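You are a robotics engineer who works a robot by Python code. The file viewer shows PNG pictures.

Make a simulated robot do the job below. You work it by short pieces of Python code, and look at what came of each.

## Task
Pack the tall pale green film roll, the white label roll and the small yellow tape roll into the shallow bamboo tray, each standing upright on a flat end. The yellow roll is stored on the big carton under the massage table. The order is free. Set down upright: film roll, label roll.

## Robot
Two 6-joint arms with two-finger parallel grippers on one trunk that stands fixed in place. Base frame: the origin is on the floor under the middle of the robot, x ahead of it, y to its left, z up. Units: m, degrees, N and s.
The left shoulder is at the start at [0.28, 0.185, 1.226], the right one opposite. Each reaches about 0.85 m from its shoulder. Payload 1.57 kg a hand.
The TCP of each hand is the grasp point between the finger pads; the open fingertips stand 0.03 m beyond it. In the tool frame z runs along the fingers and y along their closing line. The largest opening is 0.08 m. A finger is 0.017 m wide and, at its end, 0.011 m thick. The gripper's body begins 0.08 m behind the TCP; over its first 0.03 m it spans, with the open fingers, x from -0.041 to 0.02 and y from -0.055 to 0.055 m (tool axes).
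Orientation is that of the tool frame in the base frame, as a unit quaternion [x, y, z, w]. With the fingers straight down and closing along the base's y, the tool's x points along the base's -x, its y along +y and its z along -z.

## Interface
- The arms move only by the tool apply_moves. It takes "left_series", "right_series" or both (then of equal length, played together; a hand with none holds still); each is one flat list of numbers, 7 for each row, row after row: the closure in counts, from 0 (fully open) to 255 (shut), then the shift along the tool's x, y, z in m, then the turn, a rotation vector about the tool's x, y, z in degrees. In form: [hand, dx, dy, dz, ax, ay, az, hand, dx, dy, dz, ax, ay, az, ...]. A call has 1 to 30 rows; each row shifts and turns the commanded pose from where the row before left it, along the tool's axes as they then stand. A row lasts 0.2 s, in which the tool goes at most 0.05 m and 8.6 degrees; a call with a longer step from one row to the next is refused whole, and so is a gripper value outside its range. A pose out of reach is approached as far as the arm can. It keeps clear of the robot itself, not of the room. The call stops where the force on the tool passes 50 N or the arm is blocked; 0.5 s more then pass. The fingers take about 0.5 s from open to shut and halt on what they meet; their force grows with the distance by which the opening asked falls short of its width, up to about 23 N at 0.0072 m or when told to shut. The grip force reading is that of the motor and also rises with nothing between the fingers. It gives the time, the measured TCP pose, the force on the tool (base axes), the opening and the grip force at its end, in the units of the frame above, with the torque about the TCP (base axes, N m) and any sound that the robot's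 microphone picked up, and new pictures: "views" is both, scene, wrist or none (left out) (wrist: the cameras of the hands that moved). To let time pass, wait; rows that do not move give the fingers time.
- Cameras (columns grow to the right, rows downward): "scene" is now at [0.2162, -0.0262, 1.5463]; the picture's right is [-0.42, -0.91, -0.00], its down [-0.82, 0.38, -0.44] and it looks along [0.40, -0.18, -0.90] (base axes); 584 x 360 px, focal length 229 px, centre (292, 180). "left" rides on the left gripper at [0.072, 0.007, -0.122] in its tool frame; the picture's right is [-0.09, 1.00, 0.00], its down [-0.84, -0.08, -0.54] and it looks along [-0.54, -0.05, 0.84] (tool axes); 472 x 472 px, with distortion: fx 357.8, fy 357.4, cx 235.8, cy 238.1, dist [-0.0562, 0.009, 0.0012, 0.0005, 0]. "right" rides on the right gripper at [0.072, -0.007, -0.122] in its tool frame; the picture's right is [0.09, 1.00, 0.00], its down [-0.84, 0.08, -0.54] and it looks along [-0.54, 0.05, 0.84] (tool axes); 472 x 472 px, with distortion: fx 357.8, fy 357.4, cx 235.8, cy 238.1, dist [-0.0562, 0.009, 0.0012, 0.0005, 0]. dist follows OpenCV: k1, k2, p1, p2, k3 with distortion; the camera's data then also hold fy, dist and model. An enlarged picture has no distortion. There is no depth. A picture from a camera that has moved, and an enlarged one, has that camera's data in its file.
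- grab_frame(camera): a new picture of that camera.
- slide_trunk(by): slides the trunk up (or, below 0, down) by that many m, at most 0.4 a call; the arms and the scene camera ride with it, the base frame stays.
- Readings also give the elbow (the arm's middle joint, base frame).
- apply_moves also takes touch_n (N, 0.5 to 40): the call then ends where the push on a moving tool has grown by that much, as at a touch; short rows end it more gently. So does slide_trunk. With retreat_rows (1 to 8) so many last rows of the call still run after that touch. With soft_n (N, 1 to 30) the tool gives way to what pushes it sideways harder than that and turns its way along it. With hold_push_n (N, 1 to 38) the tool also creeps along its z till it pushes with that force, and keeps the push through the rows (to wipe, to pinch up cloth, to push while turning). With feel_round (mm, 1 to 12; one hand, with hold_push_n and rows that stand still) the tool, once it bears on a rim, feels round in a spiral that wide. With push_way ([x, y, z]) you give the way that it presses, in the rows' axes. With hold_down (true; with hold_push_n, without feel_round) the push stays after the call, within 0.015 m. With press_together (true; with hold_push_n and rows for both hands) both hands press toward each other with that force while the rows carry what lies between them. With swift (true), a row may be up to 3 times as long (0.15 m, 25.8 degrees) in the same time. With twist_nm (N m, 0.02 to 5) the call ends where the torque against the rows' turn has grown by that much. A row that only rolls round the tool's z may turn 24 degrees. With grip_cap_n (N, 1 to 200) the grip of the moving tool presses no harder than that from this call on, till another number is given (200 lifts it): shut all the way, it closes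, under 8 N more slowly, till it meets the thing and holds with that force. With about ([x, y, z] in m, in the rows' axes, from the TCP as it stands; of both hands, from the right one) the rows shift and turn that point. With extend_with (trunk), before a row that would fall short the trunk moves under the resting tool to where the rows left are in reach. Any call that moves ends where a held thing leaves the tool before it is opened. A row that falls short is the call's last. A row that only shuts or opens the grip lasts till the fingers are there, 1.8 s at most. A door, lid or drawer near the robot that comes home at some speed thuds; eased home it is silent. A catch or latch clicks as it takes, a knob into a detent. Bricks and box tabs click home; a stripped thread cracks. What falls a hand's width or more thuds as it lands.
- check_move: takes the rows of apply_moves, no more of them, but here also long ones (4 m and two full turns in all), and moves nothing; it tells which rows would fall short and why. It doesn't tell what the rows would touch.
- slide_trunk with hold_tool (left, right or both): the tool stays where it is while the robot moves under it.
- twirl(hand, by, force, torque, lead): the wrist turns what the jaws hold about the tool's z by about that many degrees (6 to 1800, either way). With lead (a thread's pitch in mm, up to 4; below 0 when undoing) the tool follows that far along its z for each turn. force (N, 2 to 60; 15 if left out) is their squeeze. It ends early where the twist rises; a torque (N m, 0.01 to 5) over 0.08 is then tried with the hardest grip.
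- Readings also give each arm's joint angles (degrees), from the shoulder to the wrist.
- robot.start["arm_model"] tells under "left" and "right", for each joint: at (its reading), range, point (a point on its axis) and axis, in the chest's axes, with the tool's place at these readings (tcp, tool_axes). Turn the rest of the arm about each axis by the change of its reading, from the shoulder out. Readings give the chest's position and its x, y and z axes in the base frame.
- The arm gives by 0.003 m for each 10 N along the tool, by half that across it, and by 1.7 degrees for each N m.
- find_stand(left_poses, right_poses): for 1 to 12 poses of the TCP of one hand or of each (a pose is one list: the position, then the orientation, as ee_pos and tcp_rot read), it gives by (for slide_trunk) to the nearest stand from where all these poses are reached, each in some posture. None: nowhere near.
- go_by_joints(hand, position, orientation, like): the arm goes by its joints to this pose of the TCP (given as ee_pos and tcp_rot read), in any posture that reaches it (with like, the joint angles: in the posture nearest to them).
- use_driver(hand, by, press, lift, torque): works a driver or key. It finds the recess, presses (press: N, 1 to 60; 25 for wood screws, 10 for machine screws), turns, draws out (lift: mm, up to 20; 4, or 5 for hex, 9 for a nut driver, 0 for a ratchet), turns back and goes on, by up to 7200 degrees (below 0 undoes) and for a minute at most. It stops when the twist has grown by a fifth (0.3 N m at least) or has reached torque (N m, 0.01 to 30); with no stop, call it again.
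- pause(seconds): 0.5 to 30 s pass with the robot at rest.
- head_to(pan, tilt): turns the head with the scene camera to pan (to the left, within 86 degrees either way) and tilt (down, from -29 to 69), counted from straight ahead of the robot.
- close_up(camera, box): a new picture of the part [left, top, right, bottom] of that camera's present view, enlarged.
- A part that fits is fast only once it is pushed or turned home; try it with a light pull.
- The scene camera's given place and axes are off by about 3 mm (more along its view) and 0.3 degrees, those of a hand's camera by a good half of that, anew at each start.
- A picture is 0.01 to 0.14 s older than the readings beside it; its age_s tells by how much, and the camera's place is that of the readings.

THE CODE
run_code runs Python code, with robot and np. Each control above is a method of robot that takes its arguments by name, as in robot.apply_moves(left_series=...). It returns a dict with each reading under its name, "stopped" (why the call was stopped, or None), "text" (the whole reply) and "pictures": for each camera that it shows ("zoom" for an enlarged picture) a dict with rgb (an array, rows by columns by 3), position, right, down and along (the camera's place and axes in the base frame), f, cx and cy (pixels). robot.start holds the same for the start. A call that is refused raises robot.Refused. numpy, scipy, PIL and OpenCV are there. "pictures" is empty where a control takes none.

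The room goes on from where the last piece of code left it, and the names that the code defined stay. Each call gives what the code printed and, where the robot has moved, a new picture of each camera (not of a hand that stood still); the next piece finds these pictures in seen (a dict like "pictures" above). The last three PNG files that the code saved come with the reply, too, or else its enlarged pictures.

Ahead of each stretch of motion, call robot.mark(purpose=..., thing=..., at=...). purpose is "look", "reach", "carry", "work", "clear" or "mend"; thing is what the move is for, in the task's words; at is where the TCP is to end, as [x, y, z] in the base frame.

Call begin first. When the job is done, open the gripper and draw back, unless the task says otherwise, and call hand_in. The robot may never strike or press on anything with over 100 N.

Request:
begin()

```text
The code runs in /workdir/runs/start0.
t: 0.0
left_ee_pos: [0.5454, -0.0627, 0.9287]
left_tcp_rot: [-0.001, 1.0, 0.001, 0.0]
left_force: [0.4, 0.0, -0.8]
left_torque: [0.01, 0.02, 0.02]
left_grip_width: 0.0801
left_grip_force: 0.0
left_joint angles: [-43.1, 46.0, 0.0, 120.4, 0.1, 13.6, 43.0]
left_elbow: [0.4695, 0.0082, 1.4294]
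right_ee_pos: [0.3003, -0.3882, 0.8558]
right_tcp_rot: [0.0, 1.0, 0.0, 0.0]
right_force: [-0.3, -0.3, -0.4]
right_torque: [0.0, -0.02, 0.01]
right_grip_width: 0.0799
right_grip_force: 0.1
right_joint angles: [84.3, 60.7, 0.0, 146.4, 0.0, -27.1, -84.3]
right_elbow: [0.3085, -0.487, 1.3584]
trunk travel left (down, up): [-0.821, 0.169]
chest position: [0.2803, -0.001, 1.2271]
chest axes: [[1.0, 0.0, -0.0001], [0.0, 1.0, 0.0001], [0.0001, -0.0001, 1.0]]
head pan, tilt: [-24.9, 64.0]
at 0 s; pictures: scene, right, left
```

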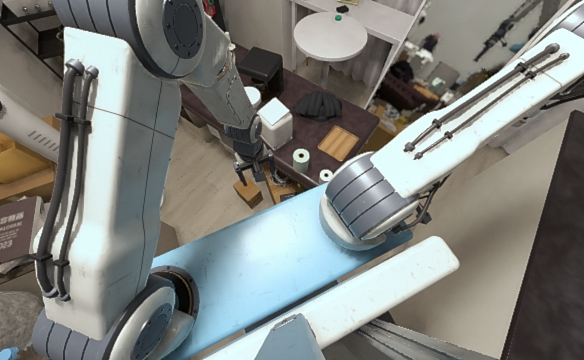

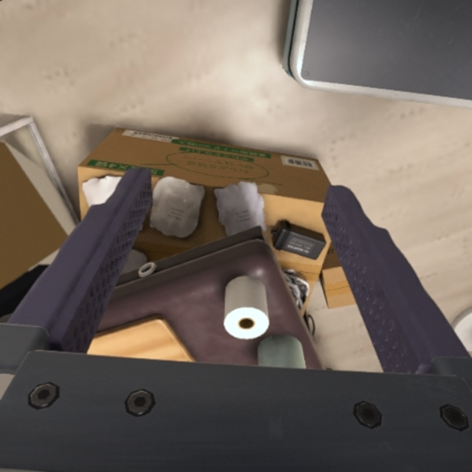

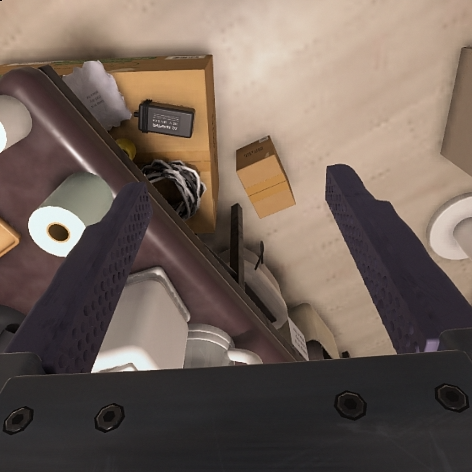

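```python
from PIL import Image
import json
S=robot.start
print(S.keys())
for k,v in S['pictures'].items():
    print(k,{a:(b if a!='rgb' else b.shape) for a,b in v.items()})
print(json.dumps(S['arm_model'],default=lambda x:np.array(x).tolist()))
z=robot.close_up(camera='scene',box=[220,80,400,220])
z2=robot.close_up(camera='left',box=[0,40,240,280])
z3=robot.close_up(camera='right',box=[70,110,350,390])
```

```text
dict_keys(['stopped', 'text', 't', 'left_ee_pos', 'left_tcp_rot', 'left_force', 'left_torque', 'left_grip_width', 'left_grip_force', 'left_joint angles', 'left_elbow', 'right_ee_pos', 'right_tcp_rot', 'right_force', 'right_torque', 'right_grip_width', 'right_grip_force', 'right_joint angles', 'right_elbow', 'trunk travel left (down, up)', 'chest position', 'chest axes', 'head pan, tilt', 'pictures', 'arm_model'])
scene {'position': array([ 0.2162, -0.0262,  1.5463]), 'right': array([-4.215e-01, -9.068e-01, -1.000e-04]), 'down': array([-0.8154,  0.3791, -0.4376]), 'along': array([ 0.3968, -0.1844, -0.8992]), 'f': 229.2, 'cx': 292.0, 'cy': 180.0, 'age_s': 0.022, 'rgb': (360, 584, 3)}
right {'position': array([ 0.2279, -0.3933,  0.9763]), 'right': array([-9.340e-02,  9.956e-01,  1.000e-04]), 'down': array([0.8373, 0.0786, 0.5412]), 'along': array([ 0.5388,  0.0507, -0.8409]), 'f': 357.8, 'cx': 235.8, 'cy': 238.1, 'fy': 357.4, 'dist': array([-0.0562,  0.009 ,  0.0012,  0.0005,  0.    ]), 'model': 'radial', 'age_s': 0.021, 'rgb': (472, 472, 3)}
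left {'position': array([ 0.4743, -0.0581,  1.05  ]), 'right': array([ 9.190e-02,  9.957e-01, -2.000e-04]), 'down': array([ 0.8375, -0.0771,  0.541 ]), 'along': array([ 0.5386, -0.05  , -0.8411]), 'f': 357.8, 'cx': 235.8, 'cy': 238.1, 'fy': 357.4, 'dist': array([-0.0562,  0.009 ,  0.0012,  0.0005,  0.    ]), 'model': 'radial', 'age_s': 0.016, 'rgb': (472, 472, 3)}
{"left": {"at": [-43.14, 45.97, 0.0, 120.43, 0.15, 13.59, 42.98], "range": [[-112.0, 112.0], [-18.0, 155.0], [0.0, 0.0], [2.0, 147.0], [-164.0, 164.0], [-115.0, 115.0], [-172.0, 172.0]], "point": [[-0.0001, 0.1851, -0.0999], [-0.0001, 0.1851, 0.0001], [0.0516, 0.1367, 0.0686], [0.1903, 0.0067, 0.203], [0.2315, -0.0319, 0.1207], [0.2655, -0.0637, -0.0719], [0.2655, -0.0638, -0.1419]], "axis": [[-0.0001, 0.0001, 1.0], [0.6838, 0.7297, 0.0], [0.0, 0.0, 0.0], [0.6838, 0.7297, 0.0], [-0.1716, 0.1608, 0.9719], [0.6819, 0.7314, -0.0006], [0.0003, 0.0006, 1.0]], "slides": [false, false, false, false, false, false, false], "tcp": [0.2654, -0.0639, -0.2969], "tool_axes": [[-1.0, 0.0002, 0.0003], [0.0002, 1.0, -0.0006], [-0.0003, -0.0006, -1.0]]}, "right": {"at": [84.35, 60.68, 0.0, 146.38, 0.0, -27.06, -84.35], "range": [[-112.0, 112.0], [-18.0, 155.0], [0.0, 0.0], [2.0, 147.0], [-164.0, 164.0], [-115.0, 115.0], [-172.0, 172.0]], "point": [[-0.0001, -0.1849, -0.0999], [-0.0001, -0.1849, 0.0001], [0.0084, -0.2704, 0.0484], [0.0298, -0.4873, 0.1301], [0.0288, -0.4765, 0.0309], [0.0199, -0.3868, -0.1455], [0.0199, -0.3869, -0.2155]], "axis": [[0.0001, -0.0001, -1.0], [0.9951, 0.0985, 0.0001], [0.0, 0.0, 0.0], [0.9951, 0.0985, 0.0001], [-0.0447, 0.4526, -0.8906], [0.9951, 0.0985, 0.0001], [0.0001, -0.0002, -1.0]], "slides": [false, false, false, false, false, false, false], "tcp": [0.0199, -0.3869, -0.3705], "tool_axes": [[-1.0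, -0.0001, -0.0001], [-0.0001, 1.0, -0.0002], [0.0001, -0.0002, -1.0]]}}
at 0 s; pictures: 002_zoom.png, 003_zoom.png, 004_zoom.png
```

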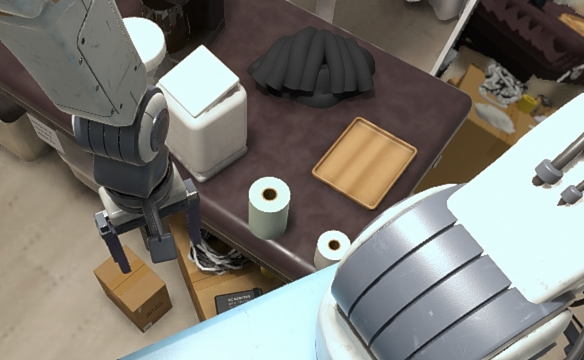

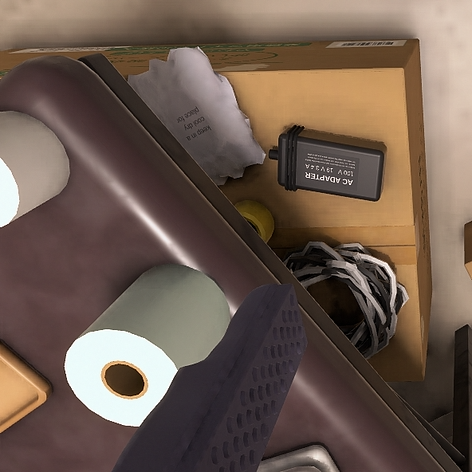

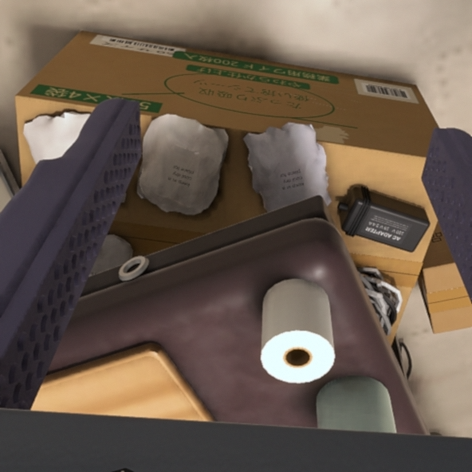

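```python
import cv2
from scipy.spatial.transform import Rotation as Rot
from scipy.optimize import least_squares
np.set_printoptions(precision=4,suppress=True,linewidth=150)
def ray(p,u,v):
    f=p['f'];fy=p.get('fy',f)
    if 'dist' in p and p['dist'] is not None:
        K=np.array([[f,0,p['cx']],[0,fy,p['cy']],[0,0,1.]])
        x,y=cv2.undistortPoints(np.array([[[u,v]]],float),K,np.array(p['dist'],float))[0,0]
    else: x=(u-p['cx'])/f;y=(v-p['cy'])/fy
    d=np.array(p['right'])*x+np.array(p['down'])*y+np.array(p['along'])
    return np.array(p['position']),d/np.linalg.norm(d)
def proj(p,X):
    X=np.atleast_2d(X)-np.array(p['position'])
    c=np.stack([X@np.array(p['right']),X@np.array(p['down']),X@np.array(p['along'])],1)
    f=p['f'];fy=p.get('fy',f)
    K=np.array([[f,0,p['cx']],[0,fy,p['cy']],[0,0,1.]])
    d=np.array(p['dist'],float) if p.get('dist') is not None else np.zeros(5)
    return cv2.projectPoints(c,np.zeros(3),np.zeros(3),K,d)[0][:,0]
def atz(p,u,v,z):
    o,d=ray(p,u,v);return o+d*(z-o[2])/d[2]
def tri(*obs):
    A=np.zeros((3,3));b=np.zeros(3);R=[ray(*o) for o in obs]
    for o,d in R:
        M=np.eye(3)-np.outer(d,d);A+=M;b+=M@o
    X=np.linalg.solve(A,b)
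    return X,[round(float(np.linalg.norm(np.cross(X-o,d))),4) for o,d in R]
def zoom(cam,box):
    return robot.close_up(camera=cam,box=list(box))['pictures']['zoom']
def save(p,name,s=2):
    im=Image.fromarray(np.asarray(p['rgb'] if isinstance(p,dict) else p).astype(np.uint8))
    im.resize((int(im.width*s),int(im.height*s)),Image.LANCZOS).save(name)
Z1=z['pictures']['zoom'];Z2=z2['pictures']['zoom'];Z3=z3['pictures']['zoom']
print({a:b for a,b in Z1.items() if a!='rgb'})
print('green top',tri((Z1,270,194),(Z2,125,379)))
print('white top',tri((Z1,333.5,244.5),(Z3,298,357)))
A1=zoom('scene',[285,120,375,195]);save(A1,'a1.png')
A2=zoom('left',[90,110,170,190]);save(A2,'a2.png')
A3=zoom('right',[200,260,320,380]);save(A3,'a3.png')
```

```text
{'position': array([ 0.2162, -0.0262,  1.5463]), 'right': array([-0.4215, -0.9068, -0.0001]), 'down': array([-0.8154,  0.3791, -0.4376]), 'along': array([ 0.3968, -0.1844, -0.8992]), 'f': 589.4, 'cx': 245.7, 'cy': 257.1, 'age_s': 0.022}
green top (array([ 0.6773, -0.2874,  0.6962]), [0.0038, 0.0038])
white top (array([ 0.5653, -0.3509,  0.6543]), [0.0043, 0.0043])
at 0 s; pictures: a1.png, a2.png, a3.png
```

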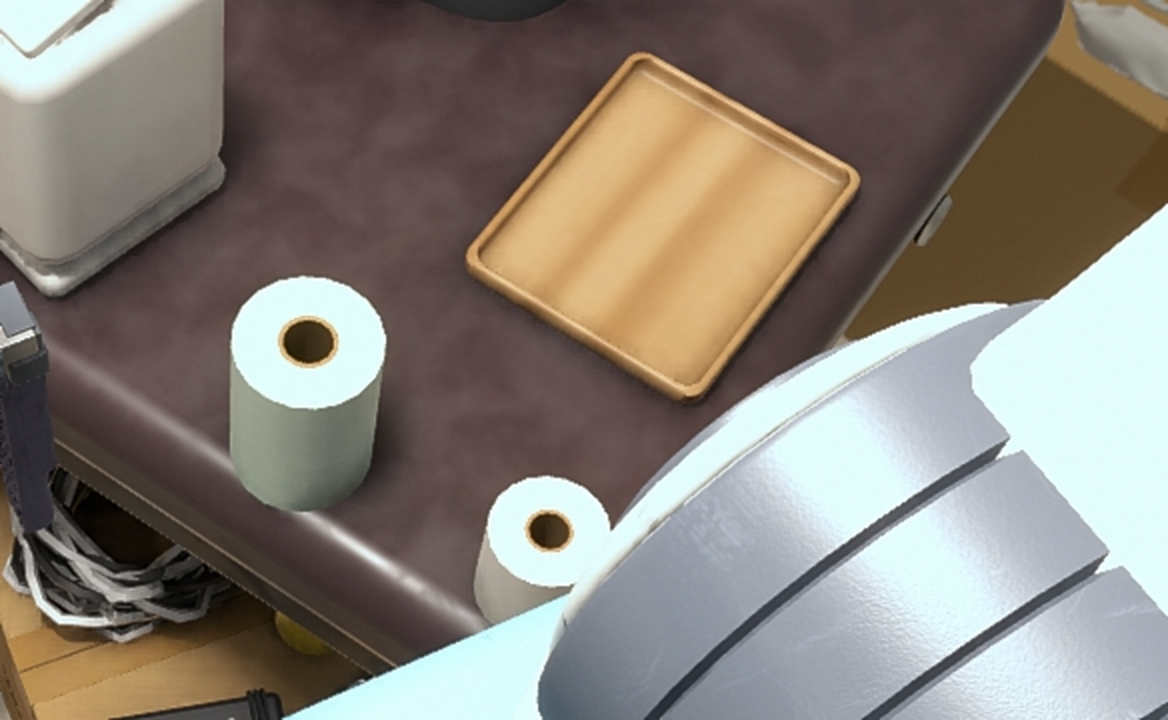

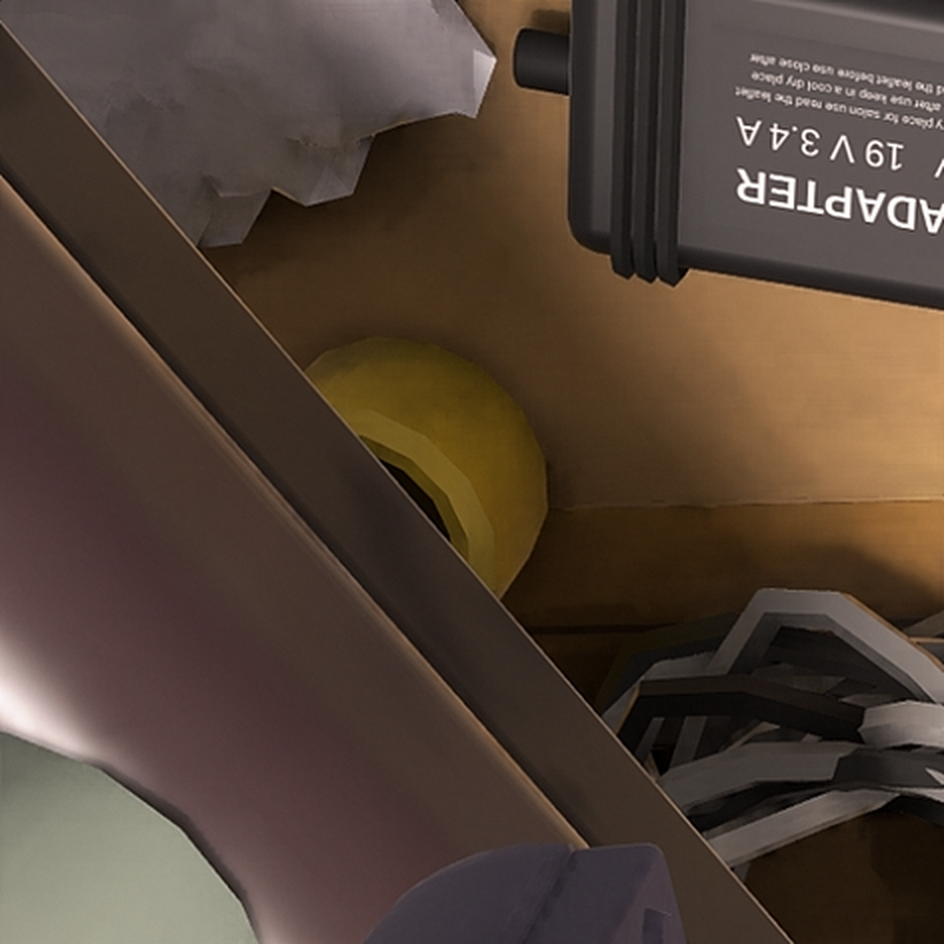

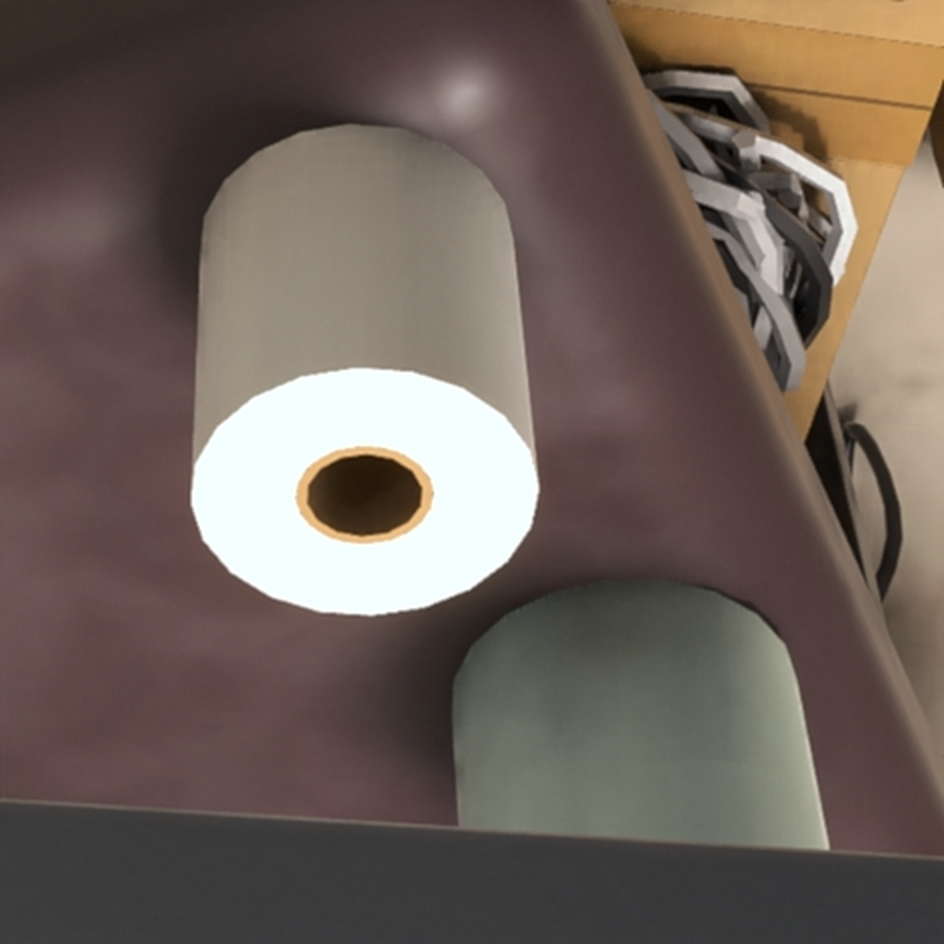

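```python
B1=zoom('scene',[225,155,322,215]);save(B1,'a1.png')
B2=zoom('left',[0,40,230,270]);save(B2,'a2.png')
B3=zoom('right',[200,140,370,310]);save(B3,'a3.png')
```

```text
at 0 s; pictures: a1.png, a2.png, a3.png
```

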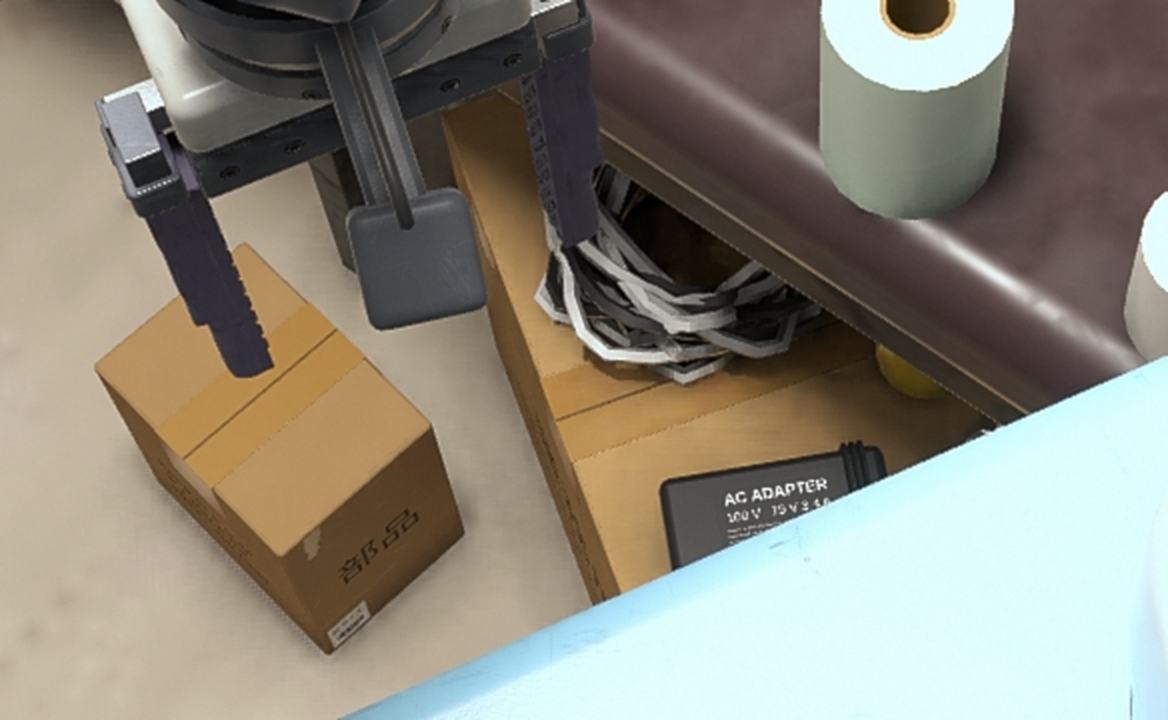

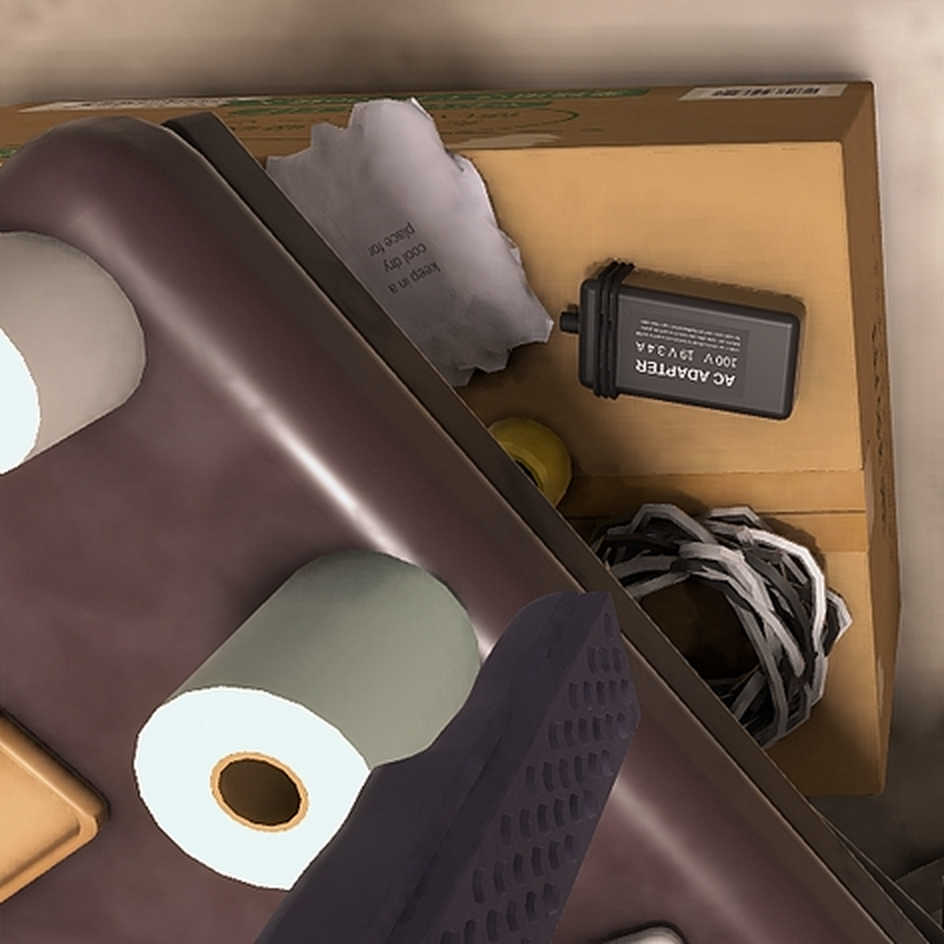

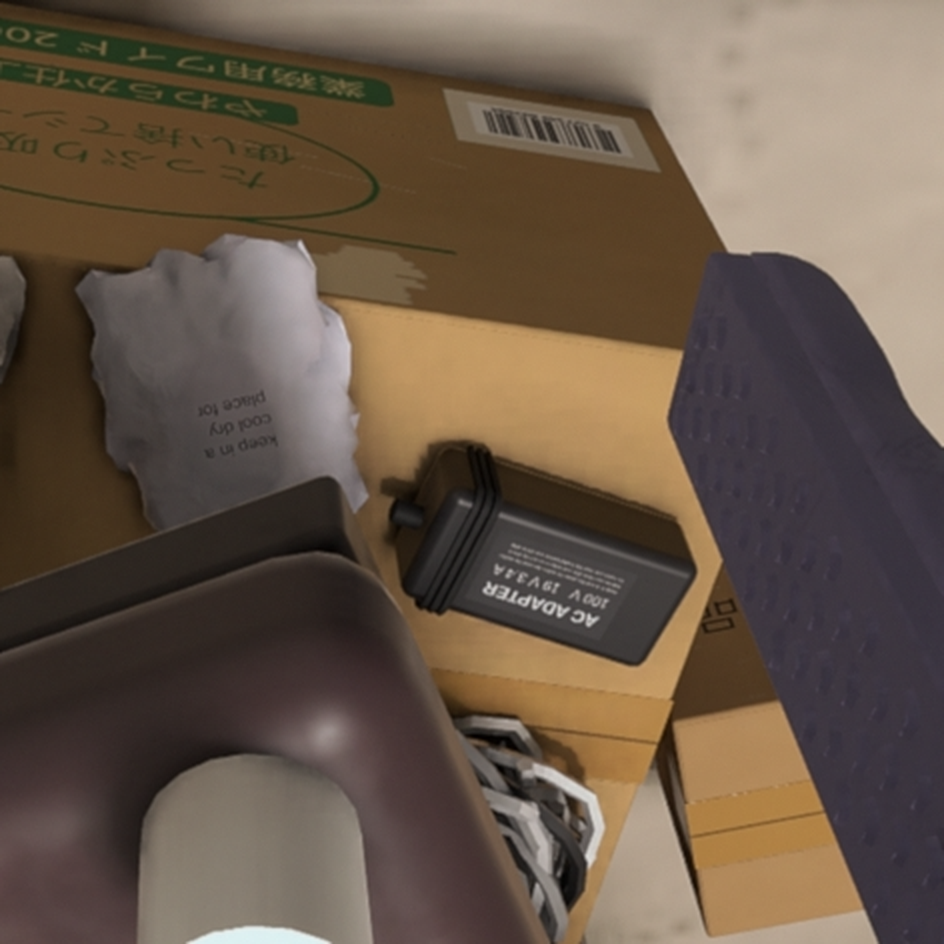

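```python
def h(p,u,v): return (p,u/2,v/2)
for p in (Z1,A1,B1): p['cam']='s'
for p in (Z2,A2,B2): p['cam']='l'
for p in (Z3,A3,B3): p['cam']='r'
F={'seam':[h(B1,555,420),h(B2,866,511),h(B3,659,741)],
'tape':[h(B1,573,463),h(B2,863,470),h(B3,673,701)],
'tape2':[h(B1,540,378),h(B2,868,552),h(B3,642,783)],
'R':[h(B1,821,484),h(B2,642,367),h(B3,490,588)],
'cbot':[h(B2,872,82),h(B3,648,106)],
'frame':[h(B2,208,113),h(B3,332,478)],
'trayc':[h(A1,468,262),h(B2,105,815)],
'green':[h(A1,308,341),h(B2,259,791)],
'white':[h(A1,549,530),h(A3,365,494)],
'sbox':[h(B1,430,421),h(B3,672,720)],
'sseam':[h(B1,334,332),h(B3,692,834)],
'paper':[h(B2,413,98),h(B3,301,241)],
'paper2':[h(B2,552,326),h(B3,368,497)],
'papertxt':[h(B2,404,262),h(B3,241,423)],
'plug':[h(B2,561,321),h(B3,391,515)],
}
for k,o in F.items(): print(k,*tri(*o))
def corr(p,c):
    q=dict(p);R=Rot.from_rotvec(c[3:]).as_matrix()
    q['position']=np.array(p['position'])+c[:3]
    for a in('right','down','along'):q[a]=R@np.array(p[a])
    return q
def bundle(F,sig,skip=(),extra=None):
    cams=list(sig)
    def res(x):
        r=[];C={c:x[6*i:6*i+6] for i,c in enumerate(cams)};P={}
        for c in cams: r+=list(C[c][:3]/sig[c][0])+list(C[c][3:]/np.radians(sig[c][1]))
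        for k,o in F.items():
            oo=[(corr(p,C[p['cam']]),u,v) for p,u,v in o]
            X,_=tri(*oo);P[k]=X
            if k in skip: continue
            for ob in oo:
                a,d=ray(*ob);r+=list(np.cross(X-a,d)/0.0007)
        if extra: r+=extra(P)
        return np.array(r)
    s=least_squares(res,np.zeros(6*len(cams)),diff_step=None,x_scale=0.003,jac='3-point')
    C={c:s.x[6*i:6*i+6] for i,c in enumerate(cams)}
    for c in cams: print(c,C[c][:3],np.degrees(C[c][3:]))
    for k,o in F.items(): print(k,*tri(*[(corr(p,C[p['cam']]),u,v) for p,u,v in o]))
    return C
C=bundle(F,{'s':(.003,.3),'l':(.0018,.18),'r':(.0018,.18)},skip=('trayc','frame','plug'),extra=lambda P:[P['cbot'][2]/0.003])
```

```text
seam [ 0.7549 -0.1405  0.2917] [0.007, 0.0028, 0.0045]
tape [ 0.7304 -0.1395  0.2933] [0.006, 0.0025, 0.0036]
tape2 [ 0.7797 -0.1426  0.2909] [0.0068, 0.0028, 0.0044]
R [ 0.6541 -0.2388  0.3323] [0.0064, 0.0025, 0.0041]
cbot [ 0.5627 -0.1291  0.0016] [0.0009, 0.0009]
frame [ 0.5085 -0.3295  0.4989] [0.001, 0.001]
trayc [ 0.7348 -0.4092  0.6048] [0.0045, 0.0045]
green [ 0.6752 -0.2853  0.7004] [0.0038, 0.0038]
white [ 0.5641 -0.3511  0.6556] [0.0041, 0.0041]
sbox [ 0.8421 -0.0889  0.1602] [0.0061, 0.0061]
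sseam [ 0.9153 -0.0608  0.1622] [0.0047, 0.0047]
paper [ 0.5239 -0.3277  0.3005] [0.001, 0.001]
paper2 [ 0.6331 -0.2876  0.3003] [0.0018, 0.0018]
papertxt [ 0.591  -0.3443  0.3244] [0.0023, 0.0023]
plug [ 0.6292 -0.2788  0.3163] [0.0001, 0.0001]
s [-0.002   0.0002 -0.0012] [ 0.1622  0.2658 -0.1483]
l [ 0.      0.0006 -0.0008] [ 0.0545 -0.0095 -0.0826]
r [ 0.0007 -0.0007  0.0012] [-0.0254 -0.0456  0.0653]
seam [ 0.7514 -0.1395  0.2929] [0.0004, 0.0002, 0.0003]
tape [ 0.7272 -0.1385  0.294 ] [0.0006, 0.0005, 0.0006]
tape2 [ 0.7759 -0.1417  0.2926] [0.0003, 0.0001, 0.0002]
R [ 0.6514 -0.2376  0.3321] [0.0003, 0.0001, 0.0003]
cbot [ 0.5639 -0.1284  0.    ] [0.0003, 0.0003]
frame [ 0.5092 -0.3291  0.4986] [0.0003, 0.0003]
trayc [ 0.7293 -0.4064  0.6049] [0.0006, 0.0006]
green [ 0.6703 -0.2829  0.7005] [0.0002, 0.0002]
white [ 0.5566 -0.3495  0.6609] [0.0, 0.0]
sbox [ 0.834  -0.0889  0.1662] [0.0006, 0.0006]
sseam [ 0.906  -0.0612  0.1692] [0.0006, 0.0006]
paper [ 0.5247 -0.3273  0.2998] [0.0004, 0.0004]
paper2 [ 0.6338 -0.2872  0.3002] [0.0005, 0.0005]
papertxt [ 0.5918 -0.3439  0.3241] [0.0009, 0.0009]
plug [ 0.6299 -0.2784  0.3163] [0.0014, 0.0014]
at 0 s; pictures: none, as the robot has not moved
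```

```python
cc=lambda p:corr(p,C[p['cam']])
a1,a2,a3,b1,b2,b3=[cc(p) for p in (A1,A2,A3,B1,B2,B3)]
def P(p,pts,z): return np.array([atz(p,u/2,v/2,z) for u,v in pts])
def circ(X):
    s=least_squares(lambda c:np.hypot(X[:,0]-c[0],X[:,1]-c[1])-c[2],[*X[:,:2].mean(0),.03]);return s.x,np.abs(s.fun).max()
g=circ(np.vstack([P(a1,[(231,345),(386,342),(308,276),(312,408)],.7005),P(b2,[(135,760),(222,687),(289,888),(370,768),(180,850)],.7005)]));print('green',g)
w=circ(np.vstack([P(a3,[(192,495),(539,490),(365,368),(370,615)],.661),P(a1,[(487,530),(548,476),(548,585)],.661)]));print('white',w)
for z_ in (.58,.585,.59,.595,.6):
    print(z_,np.linalg.norm(np.vstack([P(a1,[(300,510),(250,490),(355,490)],z_),P(b2,[(360,551),(440,578),(310,565)],z_),P(a3,[(640,580),(520,607),(760,615)],z_)])[:,:2]-g[0][:2],axis=1),
    np.linalg.norm(np.vstack([P(a3,[(355,124),(250,155),(460,155)],z_),P(b2,[(146,350),(100,264),(30,232)],z_)])[:,:2]-w[0][:2],axis=1))
T=P(a1,[(463,265),(638,47),(865,177),(697,408)],.605);print('tray',T,np.linalg.norm(T-np.roll(T,1,0),axis=1),T.mean(0))
print('frame edge l',P(b2,[(208,113),(490,428),(800,790)],.4986))
print('frame edge s',P(b1,[(605,165),(875,343),(1000,424)],.4986))
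print('frame edge r',P(b3,[(332,478),(0,590)],.4986))
print('carton',P(b2,[(840,141),(881,793),(300,153)],.293))
print('yellow base',circ(np.vstack([P(a2,[(310,367),(345,345),(385,337),(430,342),(475,361),(510,392),(536,432),(547,470),(546,510)],.293)])))
print('yellow base s',circ(P(b1,[(877,360),(885,380),(900,393),(920,399),(942,396)],.293)))
for z_ in (.31,.32,.33,.34): print(z_,circ(P(a2,[(346,418),(372,409),(400,419),(432,438),(460,466),(482,500),(494,535),(494,570)],z_)))
print('adapter top',P(b2,[(580,283),(800,315),(792,420),(580,385)],.332))
print('paper',P(b2,[(552,326),(548,342),(505,370),(465,386),(480,175)],.30))
print('cable',P(b2,[(595,545),(645,505),(680,505),(750,507),(850,620)],.31))
```

```text
green (array([ 0.6706, -0.2831,  0.0348]), np.float64(0.0007571587043205194))
white (array([ 0.5568, -0.3494,  0.0277]), np.float64(0.00029819612930956016))
0.58 [0.023  0.0275 0.0298 0.0271 0.0239 0.0341 0.0114 0.0194 0.0307] [0.0107 0.0197 0.0196 0.0187 0.0176 0.0268]
0.585 [0.0256 0.0288 0.0306 0.0285 0.0268 0.0335 0.0163 0.0214 0.03  ] [0.0148 0.0207 0.0203 0.0203 0.02   0.0267]
0.59 [0.0282 0.0302 0.0317 0.0301 0.0297 0.0333 0.0216 0.0246 0.0304] [0.0188 0.0225 0.0219 0.0223 0.0226 0.0269]
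0.595 [0.0308 0.0319 0.0329 0.032  0.0326 0.0333 0.027  0.0285 0.0318] [0.0228 0.0248 0.024  0.0245 0.0253 0.0276]
0.6 [0.0334 0.0336 0.0343 0.034  0.0356 0.0337 0.0324 0.033  0.0342] [0.0269 0.0276 0.0266 0.0269 0.0281 0.0285]
tray [[ 0.7294 -0.4032  0.605 ]
 [ 0.8126 -0.5531  0.605 ]
 [ 0.689  -0.6175  0.605 ]
 [ 0.6064 -0.4683  0.605 ]] [0.1391 0.1714 0.1395 0.1705] [ 0.7094 -0.5105  0.605 ]
frame edge l [[ 0.509  -0.3289  0.4986]
 [ 0.628  -0.2609  0.4986]
 [ 0.8062 -0.1652  0.4986]]
frame edge s [[ 0.7649 -0.187   0.4986]
 [ 0.639  -0.256   0.4986]
 [ 0.5839 -0.2867  0.4986]]
frame edge r [[ 0.5095 -0.3293  0.4986]
 [ 0.5569 -0.4216  0.4986]]
carton [[ 0.5627 -0.1274  0.293 ]
 [ 0.9371 -0.1547  0.293 ]
 [ 0.5432 -0.392   0.293 ]]
yellow base (array([ 0.7059, -0.3227,  0.0251]), np.float64(0.00015703372974552182))
yellow base s (array([ 0.7056, -0.3199,  0.0234]), np.float64(1.7991431390435714e-05))
0.31 (array([ 0.7116, -0.3274,  0.0223]), np.float64(0.0009789004773754807))
0.32 (array([ 0.7084, -0.3237,  0.022 ]), np.float64(0.0009656583585491325))
0.33 (array([ 0.7051, -0.3201,  0.0217]), np.float64(0.0009524162401447211))
0.34 (array([ 0.7019, -0.3164,  0.0214]), np.float64(0.0009391741214162981))
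adapter top [[ 0.6087 -0.259   0.332 ]
 [ 0.6337 -0.1545  0.332 ]
 [ 0.685  -0.1668  0.332 ]
 [ 0.6572 -0.2709  0.332 ]]
paper [[ 0.6342 -0.2876  0.3   ]
 [ 0.642  -0.2917  0.3   ]
 [ 0.654  -0.3179  0.3   ]
 [ 0.6602 -0.3412  0.3   ]
 [ 0.5604 -0.3046  0.3   ]]
cable [[ 0.7505 -0.2905  0.31  ]
 [ 0.7303 -0.2578  0.31  ]
 [ 0.7321 -0.2387  0.31  ]
 [ 0.7368 -0.2008  0.31  ]
 [ 0.809  -0.1555  0.31  ]]
at 0 s; pictures: none, as the robot has not moved
```

```python
H1=zoom('scene',[150,70,350,193]);H1['cam']='s'
def T_of(pos,q):
    T=np.eye(4);T[:3,:3]=Rot.from_quat(q).as_matrix();T[:3,3]=pos;return T
TL=T_of(S['left_ee_pos'],S['left_tcp_rot'])
def draw(p,curves,name,s=2,cols=None):
    im=cv2.resize(np.asarray(p['rgb']).astype(np.uint8),None,fx=s,fy=s,interpolation=cv2.INTER_CUBIC)
    for i,c in enumerate(curves):
        uv=(proj(p,np.array(c,float))+.5)*s-.5
        col=(cols[i] if cols else [(255,0,0),(0,255,0),(0,128,255),(255,255,0),(255,0,255)][i%5])
        cv2.polylines(im,[np.round(uv*16).astype(np.int32)],False,col,1,cv2.LINE_AA,4)
    Image.fromarray(im).save(name)
def ring(c,r,n=48):
    t=np.linspace(0,2*np.pi,n);return np.array(c)+np.stack([r*np.cos(t),r*np.sin(t),0*t],1)
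tf=lambda T,X:np.atleast_2d(X)@T[:3,:3].T+T[:3,3]
def rect(x0,x1,y0,y1,z): return np.array([[x0,y0,z],[x1,y0,z],[x1,y1,z],[x0,y1,z],[x0,y0,z]])
cp=np.array([.072,.007,-.122]);cr=np.array([-.09,1,0]);cd=np.array([-.84,-.08,-.54]);ca=np.array([-.54,-.05,.84])
cb=lambda d:np.array([cp+cr*a*.021+cd*b*.021-ca*d for a,b in [(-1,-1),(1,-1),(1,1),(-1,1),(-1,-1)]])
draw(cc(H1),[tf(TL,x) for x in [rect(-.041,.02,-.055,.055,-.08),cb(0),cb(.023),ring([0,0,-.155],.04),ring([0,0,-.225],.045)]],'a1.png')
save(H1,'a2.png')
save(S['pictures']['scene'],'a3.png')
```

```text
at 0 s; pictures: a1.png, a2.png, a3.png
```

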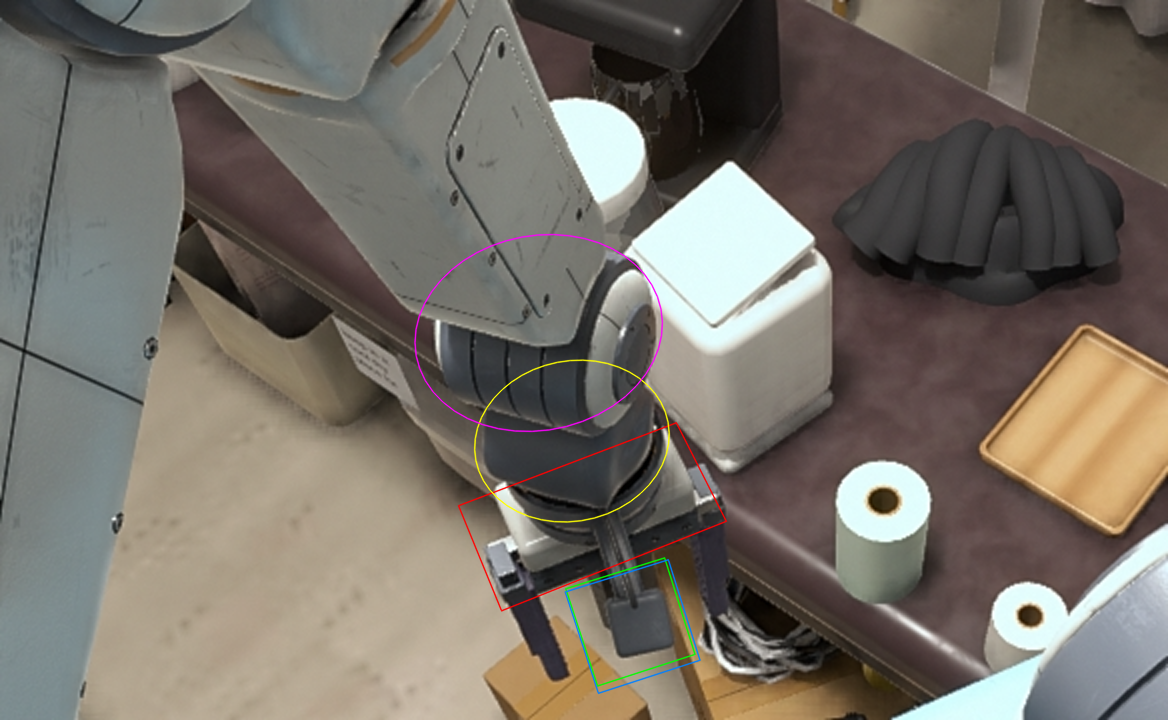

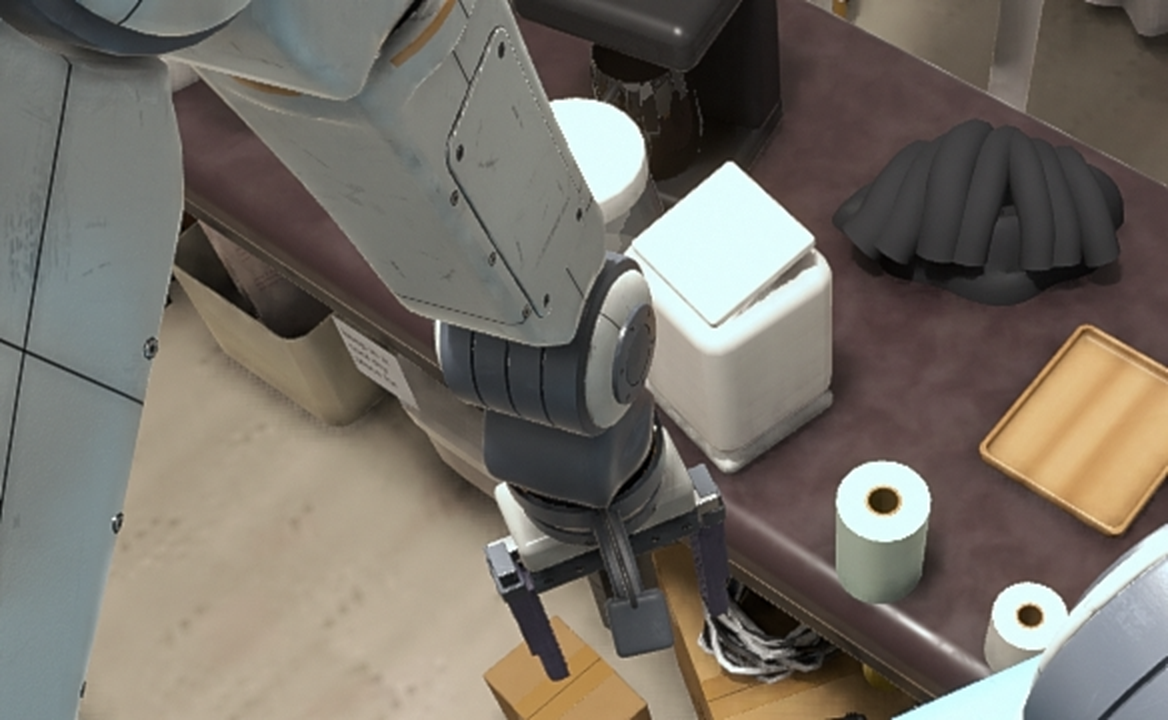

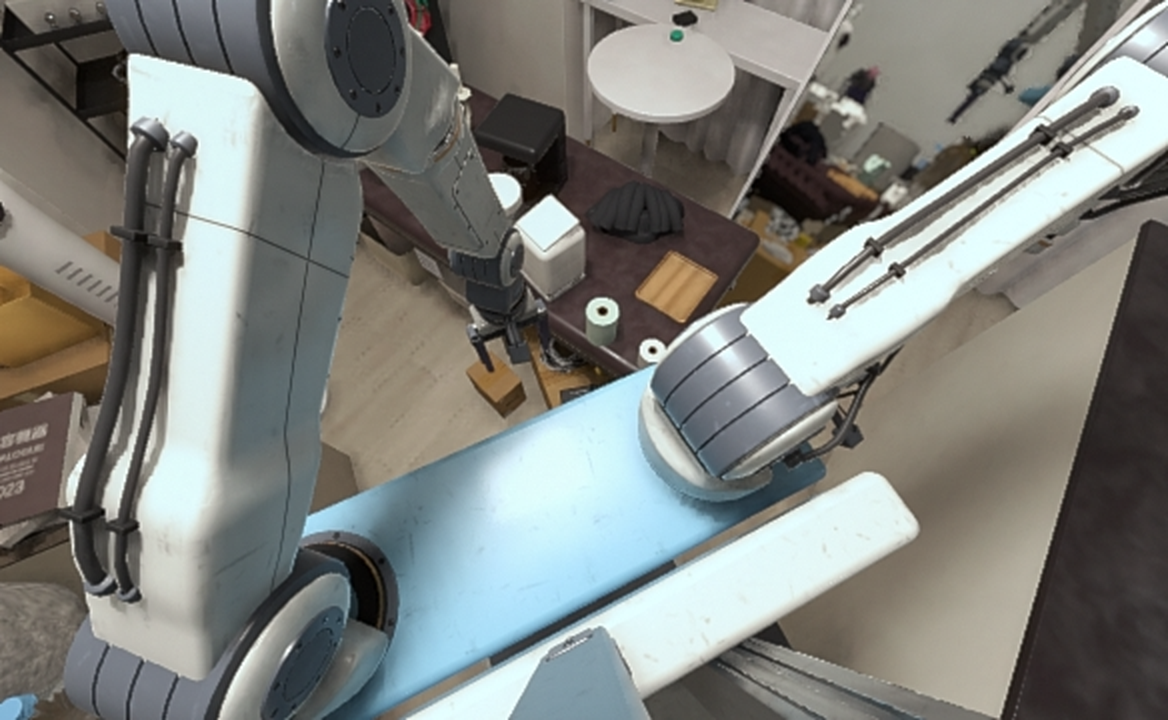

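```python
AM=S['arm_model'];JI=[0,1,3,4,5,6]
def fk(side,q,cz,pts=False):
    m=AM[side];T=np.eye(4);T[:3,3]=[.2803,-.001,cz];PP=[]
    for k,j in enumerate(JI):
        p=np.array(m['point'][j]);a=np.array(m['axis'][j],float);a/=np.linalg.norm(a)
        PP.append(tf(T,p)[0])
        R=cv2.Rodrigues(a*np.radians(q[k]-m['at'][j]))[0];M=np.eye(4);M[:3,:3]=R;M[:3,3]=p-R@p;T=T@M
    E=np.eye(4);E[:3,:3]=np.array(m['tool_axes']).T;E[:3,3]=m['tcp'];T=T@E
    return (T,np.array(PP)) if pts else T
def ik(side,T,cz,q0):
    rg=np.array(AM[side]['range'])[JI]
    def r(q):
        A=fk(side,q,cz);return np.r_[A[:3,3]-T[:3,3],.2*Rot.from_matrix(A[:3,:3]@T[:3,:3].T).as_rotvec()]
    s=least_squares(r,np.clip(q0,rg[:,0]+.01,rg[:,1]-.01),bounds=(rg[:,0],rg[:,1]),xtol=1e-7,gtol=1e-12);return s.x,np.linalg.norm(s.fun)
def iks(side,T,cz):
    out=[]
    for a,b,c in [(0,40,150),(0,40,-150),(0,-40,150),(0,-40,-150),(120,40,0),(-120,40,0),(120,-40,0),(-120,-40,0),(0,20,0)]:
        q,e=ik(side,T,cz,[0,70,90,a,b,c])
        if e<1e-3 and not any(np.abs(q-o).max()<2 for o in out): out.append(q)
    return np.round(np.array(out))
def pose(p,az,pitch,up=True):
    a,t=np.radians([az,pitch]);zz=np.array([np.cos(a)*np.cos(t),np.sin(a)*np.cos(t),-np.sin(t)]);x=np.array([np.cos(a)*np.sin(t),np.sin(a)*np.sin(t),np.cos(t)])
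    if not up:x=-x
    T=np.eye(4);T[:3,:3]=np.stack([x,np.cross(zz,x),zz],1);T[:3,3]=p;return T
Y=np.array([.706,-.322,.317])
for side in('left','right'):
  for cz in(.7,.8,.9):
    for az in(-75,-60,-45):
        print(side,cz,az,iks(side,pose(Y,az,35),cz).tolist())
for cz in (.8,.9,1.):
  for az in (-75,-60,-45,-30): print('place L',cz,az,iks('left',pose([.711,-.454,.63],az,35),cz).tolist())
  for az in (-60,-30,0): print('place R',cz,az,iks('right',pose([.659,-.483,.63],az,35),cz).tolist())
print(robot.apply_moves.__doc__, robot.mark.__doc__)
```

```text
left 0.7 -75 [[-41.0, 86.0, 65.0, 125.0, 34.0, 28.0], [-41.0, 86.0, 65.0, -55.0, -34.0, -152.0]]
left 0.7 -60 [[-46.0, 84.0, 72.0, 158.0, 32.0, 11.0], [-46.0, 84.0, 72.0, -22.0, -32.0, -169.0]]
left 0.7 -45 []
left 0.8 -75 [[-41.0, 109.0, 35.0, 114.0, 30.0, 41.0], [-41.0, 109.0, 35.0, -66.0, -30.0, -139.0]]
left 0.8 -60 [[-46.0, 104.0, 47.0, 155.0, 28.0, 14.0], [-46.0, 104.0, 47.0, -25.0, -28.0, -166.0]]
left 0.8 -45 []
left 0.9 -75 []
left 0.9 -60 []
left 0.9 -45 []
right 0.7 -75 [[-6.0, 78.0, 99.0, -96.0, 55.0, -4.0]]
right 0.7 -60 [[-4.0, 77.0, 109.0, -119.0, 58.0, 6.0]]
right 0.7 -45 [[1.0, 77.0, 116.0, -141.0, 65.0, 10.0], [1.0, 77.0, 116.0, 39.0, -65.0, -170.0]]
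right 0.8 -75 [[-6.0, 95.0, 80.0, -96.0, 54.0, -5.0]]
right 0.8 -60 [[-4.0, 94.0, 91.0, -119.0, 57.0, 5.0]]
right 0.8 -45 [[1.0, 95.0, 98.0, -141.0, 65.0, 10.0], [1.0, 95.0, 98.0, 39.0, -64.0, -170.0]]
right 0.9 -75 [[-6.0, 117.0, 50.0, 91.0, -54.0, 163.0], [-6.0, 117.0, 50.0, -89.0, 54.0, -17.0]]
right 0.9 -60 [[-4.0, 114.0, 64.0, -114.0, 54.0, -3.0]]
right 0.9 -45 [[1.0, 113.0, 73.0, -139.0, 59.0, 5.0]]
place L 0.8 -75 [[-50.0, 73.0, 45.0, 65.0, 22.0, 102.0], [-50.0, 73.0, 45.0, -115.0, -22.0, -78.0]]
place L 0.8 -60 [[-55.0, 69.0, 53.0, 53.0, 5.0, 124.0], [-55.0, 69.0, 53.0, -126.0, -5.0, -56.0]]
place L 0.8 -45 [[-59.0, 70.0, 50.0, 113.0, -13.0, 75.0], [-59.0, 70.0, 50.0, -67.0, 13.0, -105.0]]
place L 0.8 -30 [[-64.0, 77.0, 37.0, 120.0, -31.0, 77.0], [-64.0, 77.0, 37.0, -61.0, 31.0, -103.0]]
place R 0.8 -60 [[26.0, 38.0, 132.0, 40.0, -46.0, 172.0], [26.0, 38.0, 132.0, -140.0, 46.0, -8.0]]
place R 0.8 -30 []
place R 0.8 0 [[57.0, 40.0, 124.0, -69.0, -47.0, -161.0], [57.0, 40.0, 123.0, 111.0, 47.0, 19.0]]
place L 0.9 -75 [[-50.0, 88.0, 33.0, 71.0, 21.0, 95.0], [-50.0, 88.0, 33.0, -109.0, -21.0, -85.0]]
place L 0.9 -60 [[-55.0, 83.0, 43.0, 106.0, 5.0, 71.0], [-55.0, 83.0, 43.0, -74.0, -5.0, -110.0]]
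place L 0.9 -45 [[-59.0, 85.0, 40.0, 95.0, -12.0, 93.0], [-59.0, 84.0, 40.0, -85.0, 12.0, -87.0]]
place L 0.9 -30 []
place R 0.9 -60 [[26.0, 57.0, 126.0, -146.0, 57.0, 1.0]]
place R 0.9 -30 []
place R 0.9 0 [[57.0, 58.0, 118.0, 120.0, 53.0, 5.0]]
place L 1.0 -75 []
place L 1.0 -60 []
place L 1.0 -45 []
place L 1.0 -30 []
place R 1.0 -60 [[26.0, 75.0, 114.0, -148.0, 62.0, 5.0]]
place R 1.0 -30 []
place R 1.0 0 [[57.0, 75.0, 106.0, 124.0, 56.0, -1.0]]
None None
at 0 s; pictures: none, as the robot has not moved
```

```python
from scipy.spatial.transform import Slerp
from scipy.ndimage import gaussian_filter1d
last=dict(S)
def upd(r):
    last.update({k:v for k,v in r.items() if k!='pictures'});return r
cur=lambda s:T_of(last[s+'_ee_pos'],last[s+'_tcp_rot'])
curq=lambda s:np.array(last[s+'_joint angles'])[JI]
def path(W,v=.04,w=7.5,blend=.6,n=None):
    # rounded polyline through poses W, eased at both ends
    Pp=np.array([T[:3,3] for T in W]);R=Rot.from_matrix([T[:3,:3] for T in W])
    vv=np.broadcast_to(v,len(W)-1)
    d=np.maximum(np.maximum(np.linalg.norm(np.diff(Pp,axis=0),axis=1)/vv,np.degrees((R[:-1].inv()*R[1:]).magnitude())/w),1e-3)
    s=np.r_[0,np.cumsum(d)];pad=2*blend
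    t=np.arange(-pad,s[-1]+pad+.02,.02);tc=np.clip(t,0,s[-1])
    X=np.stack([np.interp(tc,s,Pp[:,i]) for i in range(3)],1);Q=Slerp(s,R)(tc).as_quat()
    for i in range(1,len(Q)):
        if Q[i]@Q[i-1]<0:Q[i]*=-1
    X=gaussian_filter1d(X,blend/.02,axis=0,mode='nearest',truncate=2);Q=gaussian_filter1d(Q,blend/.02,axis=0,mode='nearest',truncate=2)
    n=n or int(np.ceil(s[-1]+2*pad-.3));idx=np.round(np.linspace(0,len(t)-1,n+1)).astype(int)
    out=[T_of(X[i],Q[i]) for i in idx];out[0]=W[0];out[-1]=W[-1];return out
def rows(Ts,g):
    g=np.broadcast_to(g,len(Ts)-1);o=[]
    for a,b,k in zip(Ts[:-1],Ts[1:],g):
        D=np.linalg.inv(a)@b;o+=[float(k),*map(float,D[:3,3]),*map(float,np.degrees(Rot.from_matrix(D[:3,:3]).as_rotvec()))]
    return o
def track(side,Ts,cz,q=None,show=1):
    q=curq(side) if q is None else q
    for i,T in enumerate(Ts):
        q,e=ik(side,T,cz,q)
        if i%show==0 or i==len(Ts)-1: print(i,T[:3,3].round(3),np.round(q),round(e,4))
    return q
def sh(T,d):
    T=T.copy();T[:3,3]+=d;return T
AZ,PI=-70,33
G=pose(Y,AZ,PI);PRE=sh(G,-.23*G[:3,2]);print(PRE[:3,3])
DZ=.46
Ts=path([cur('left'),sh(PRE,[0,0,DZ])])
q=track('left',Ts,1.227,show=2)
q=track('left',path([PRE,G]),1.227-DZ,q,2)
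print(robot.check_move(left_series=rows(Ts,0))['text'])
nin=np.array([.482,-.876,0]);e0=np.array([.628,-.261,0])
print('inside edge',(tf(PRE,[[0,.052,.03],[0,-.052,.03],[.094,0,-.13],[.083,0,-.115]])-e0)@nin)
```

```text
[ 0.64   -0.1407  0.4423]
0 [ 0.545 -0.063  0.929] [-43.  46. 121.  -0.  13.  43.] 0.0
2 [ 0.55  -0.066  0.927] [-41.  47. 120.  13.  14.  33.] 0.0
4 [ 0.561 -0.076  0.924] [-36.  48. 118.  42.  16.  12.] 0.0
6 [ 0.573 -0.085  0.921] [-32.  50. 117.  64.  20.  -1.] 0.0
8 [ 0.584 -0.095  0.918] [-29.  53. 116.  81.  26.  -8.] 0.0
10 [ 0.596 -0.104  0.915] [-26.  55. 116.  95.  32. -12.] 0.0
12 [ 0.607 -0.114  0.911] [-25.  58. 116. 107.  39. -13.] 0.0
14 [ 0.619 -0.123  0.908] [-24.  62. 116. 118.  46. -12.] 0.0
16 [ 0.63  -0.132  0.905] [-25.  65. 117. 129.  54.  -8.] 0.0
18 [ 0.639 -0.14   0.902] [-26.  68. 117. 138.  60.  -4.] 0.0
19 [ 0.64  -0.141  0.902] [-27.  68. 117. 138.  60.  -4.] 0.0
0 [ 0.64  -0.141  0.442] [-27.  68. 117. 138.  60.  -4.] 0.0
2 [ 0.65  -0.168  0.424] [-30.  71. 110. 140.  58.  -1.] 0.0
4 [ 0.673 -0.232  0.38 ] [-36.  81.  91. 143.  51.   6.] 0.0
6 [ 0.696 -0.296  0.335] [-41.  92.  67. 140.  40.  16.] 0.0
8 [ 0.706 -0.322  0.317] [-42.  99.  52. 135.  34.  24.] 0.0
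every row is in reach
inside edge [-0.0827 -0.0667 -0.1567 -0.1502]
at 0 s; pictures: scene
```

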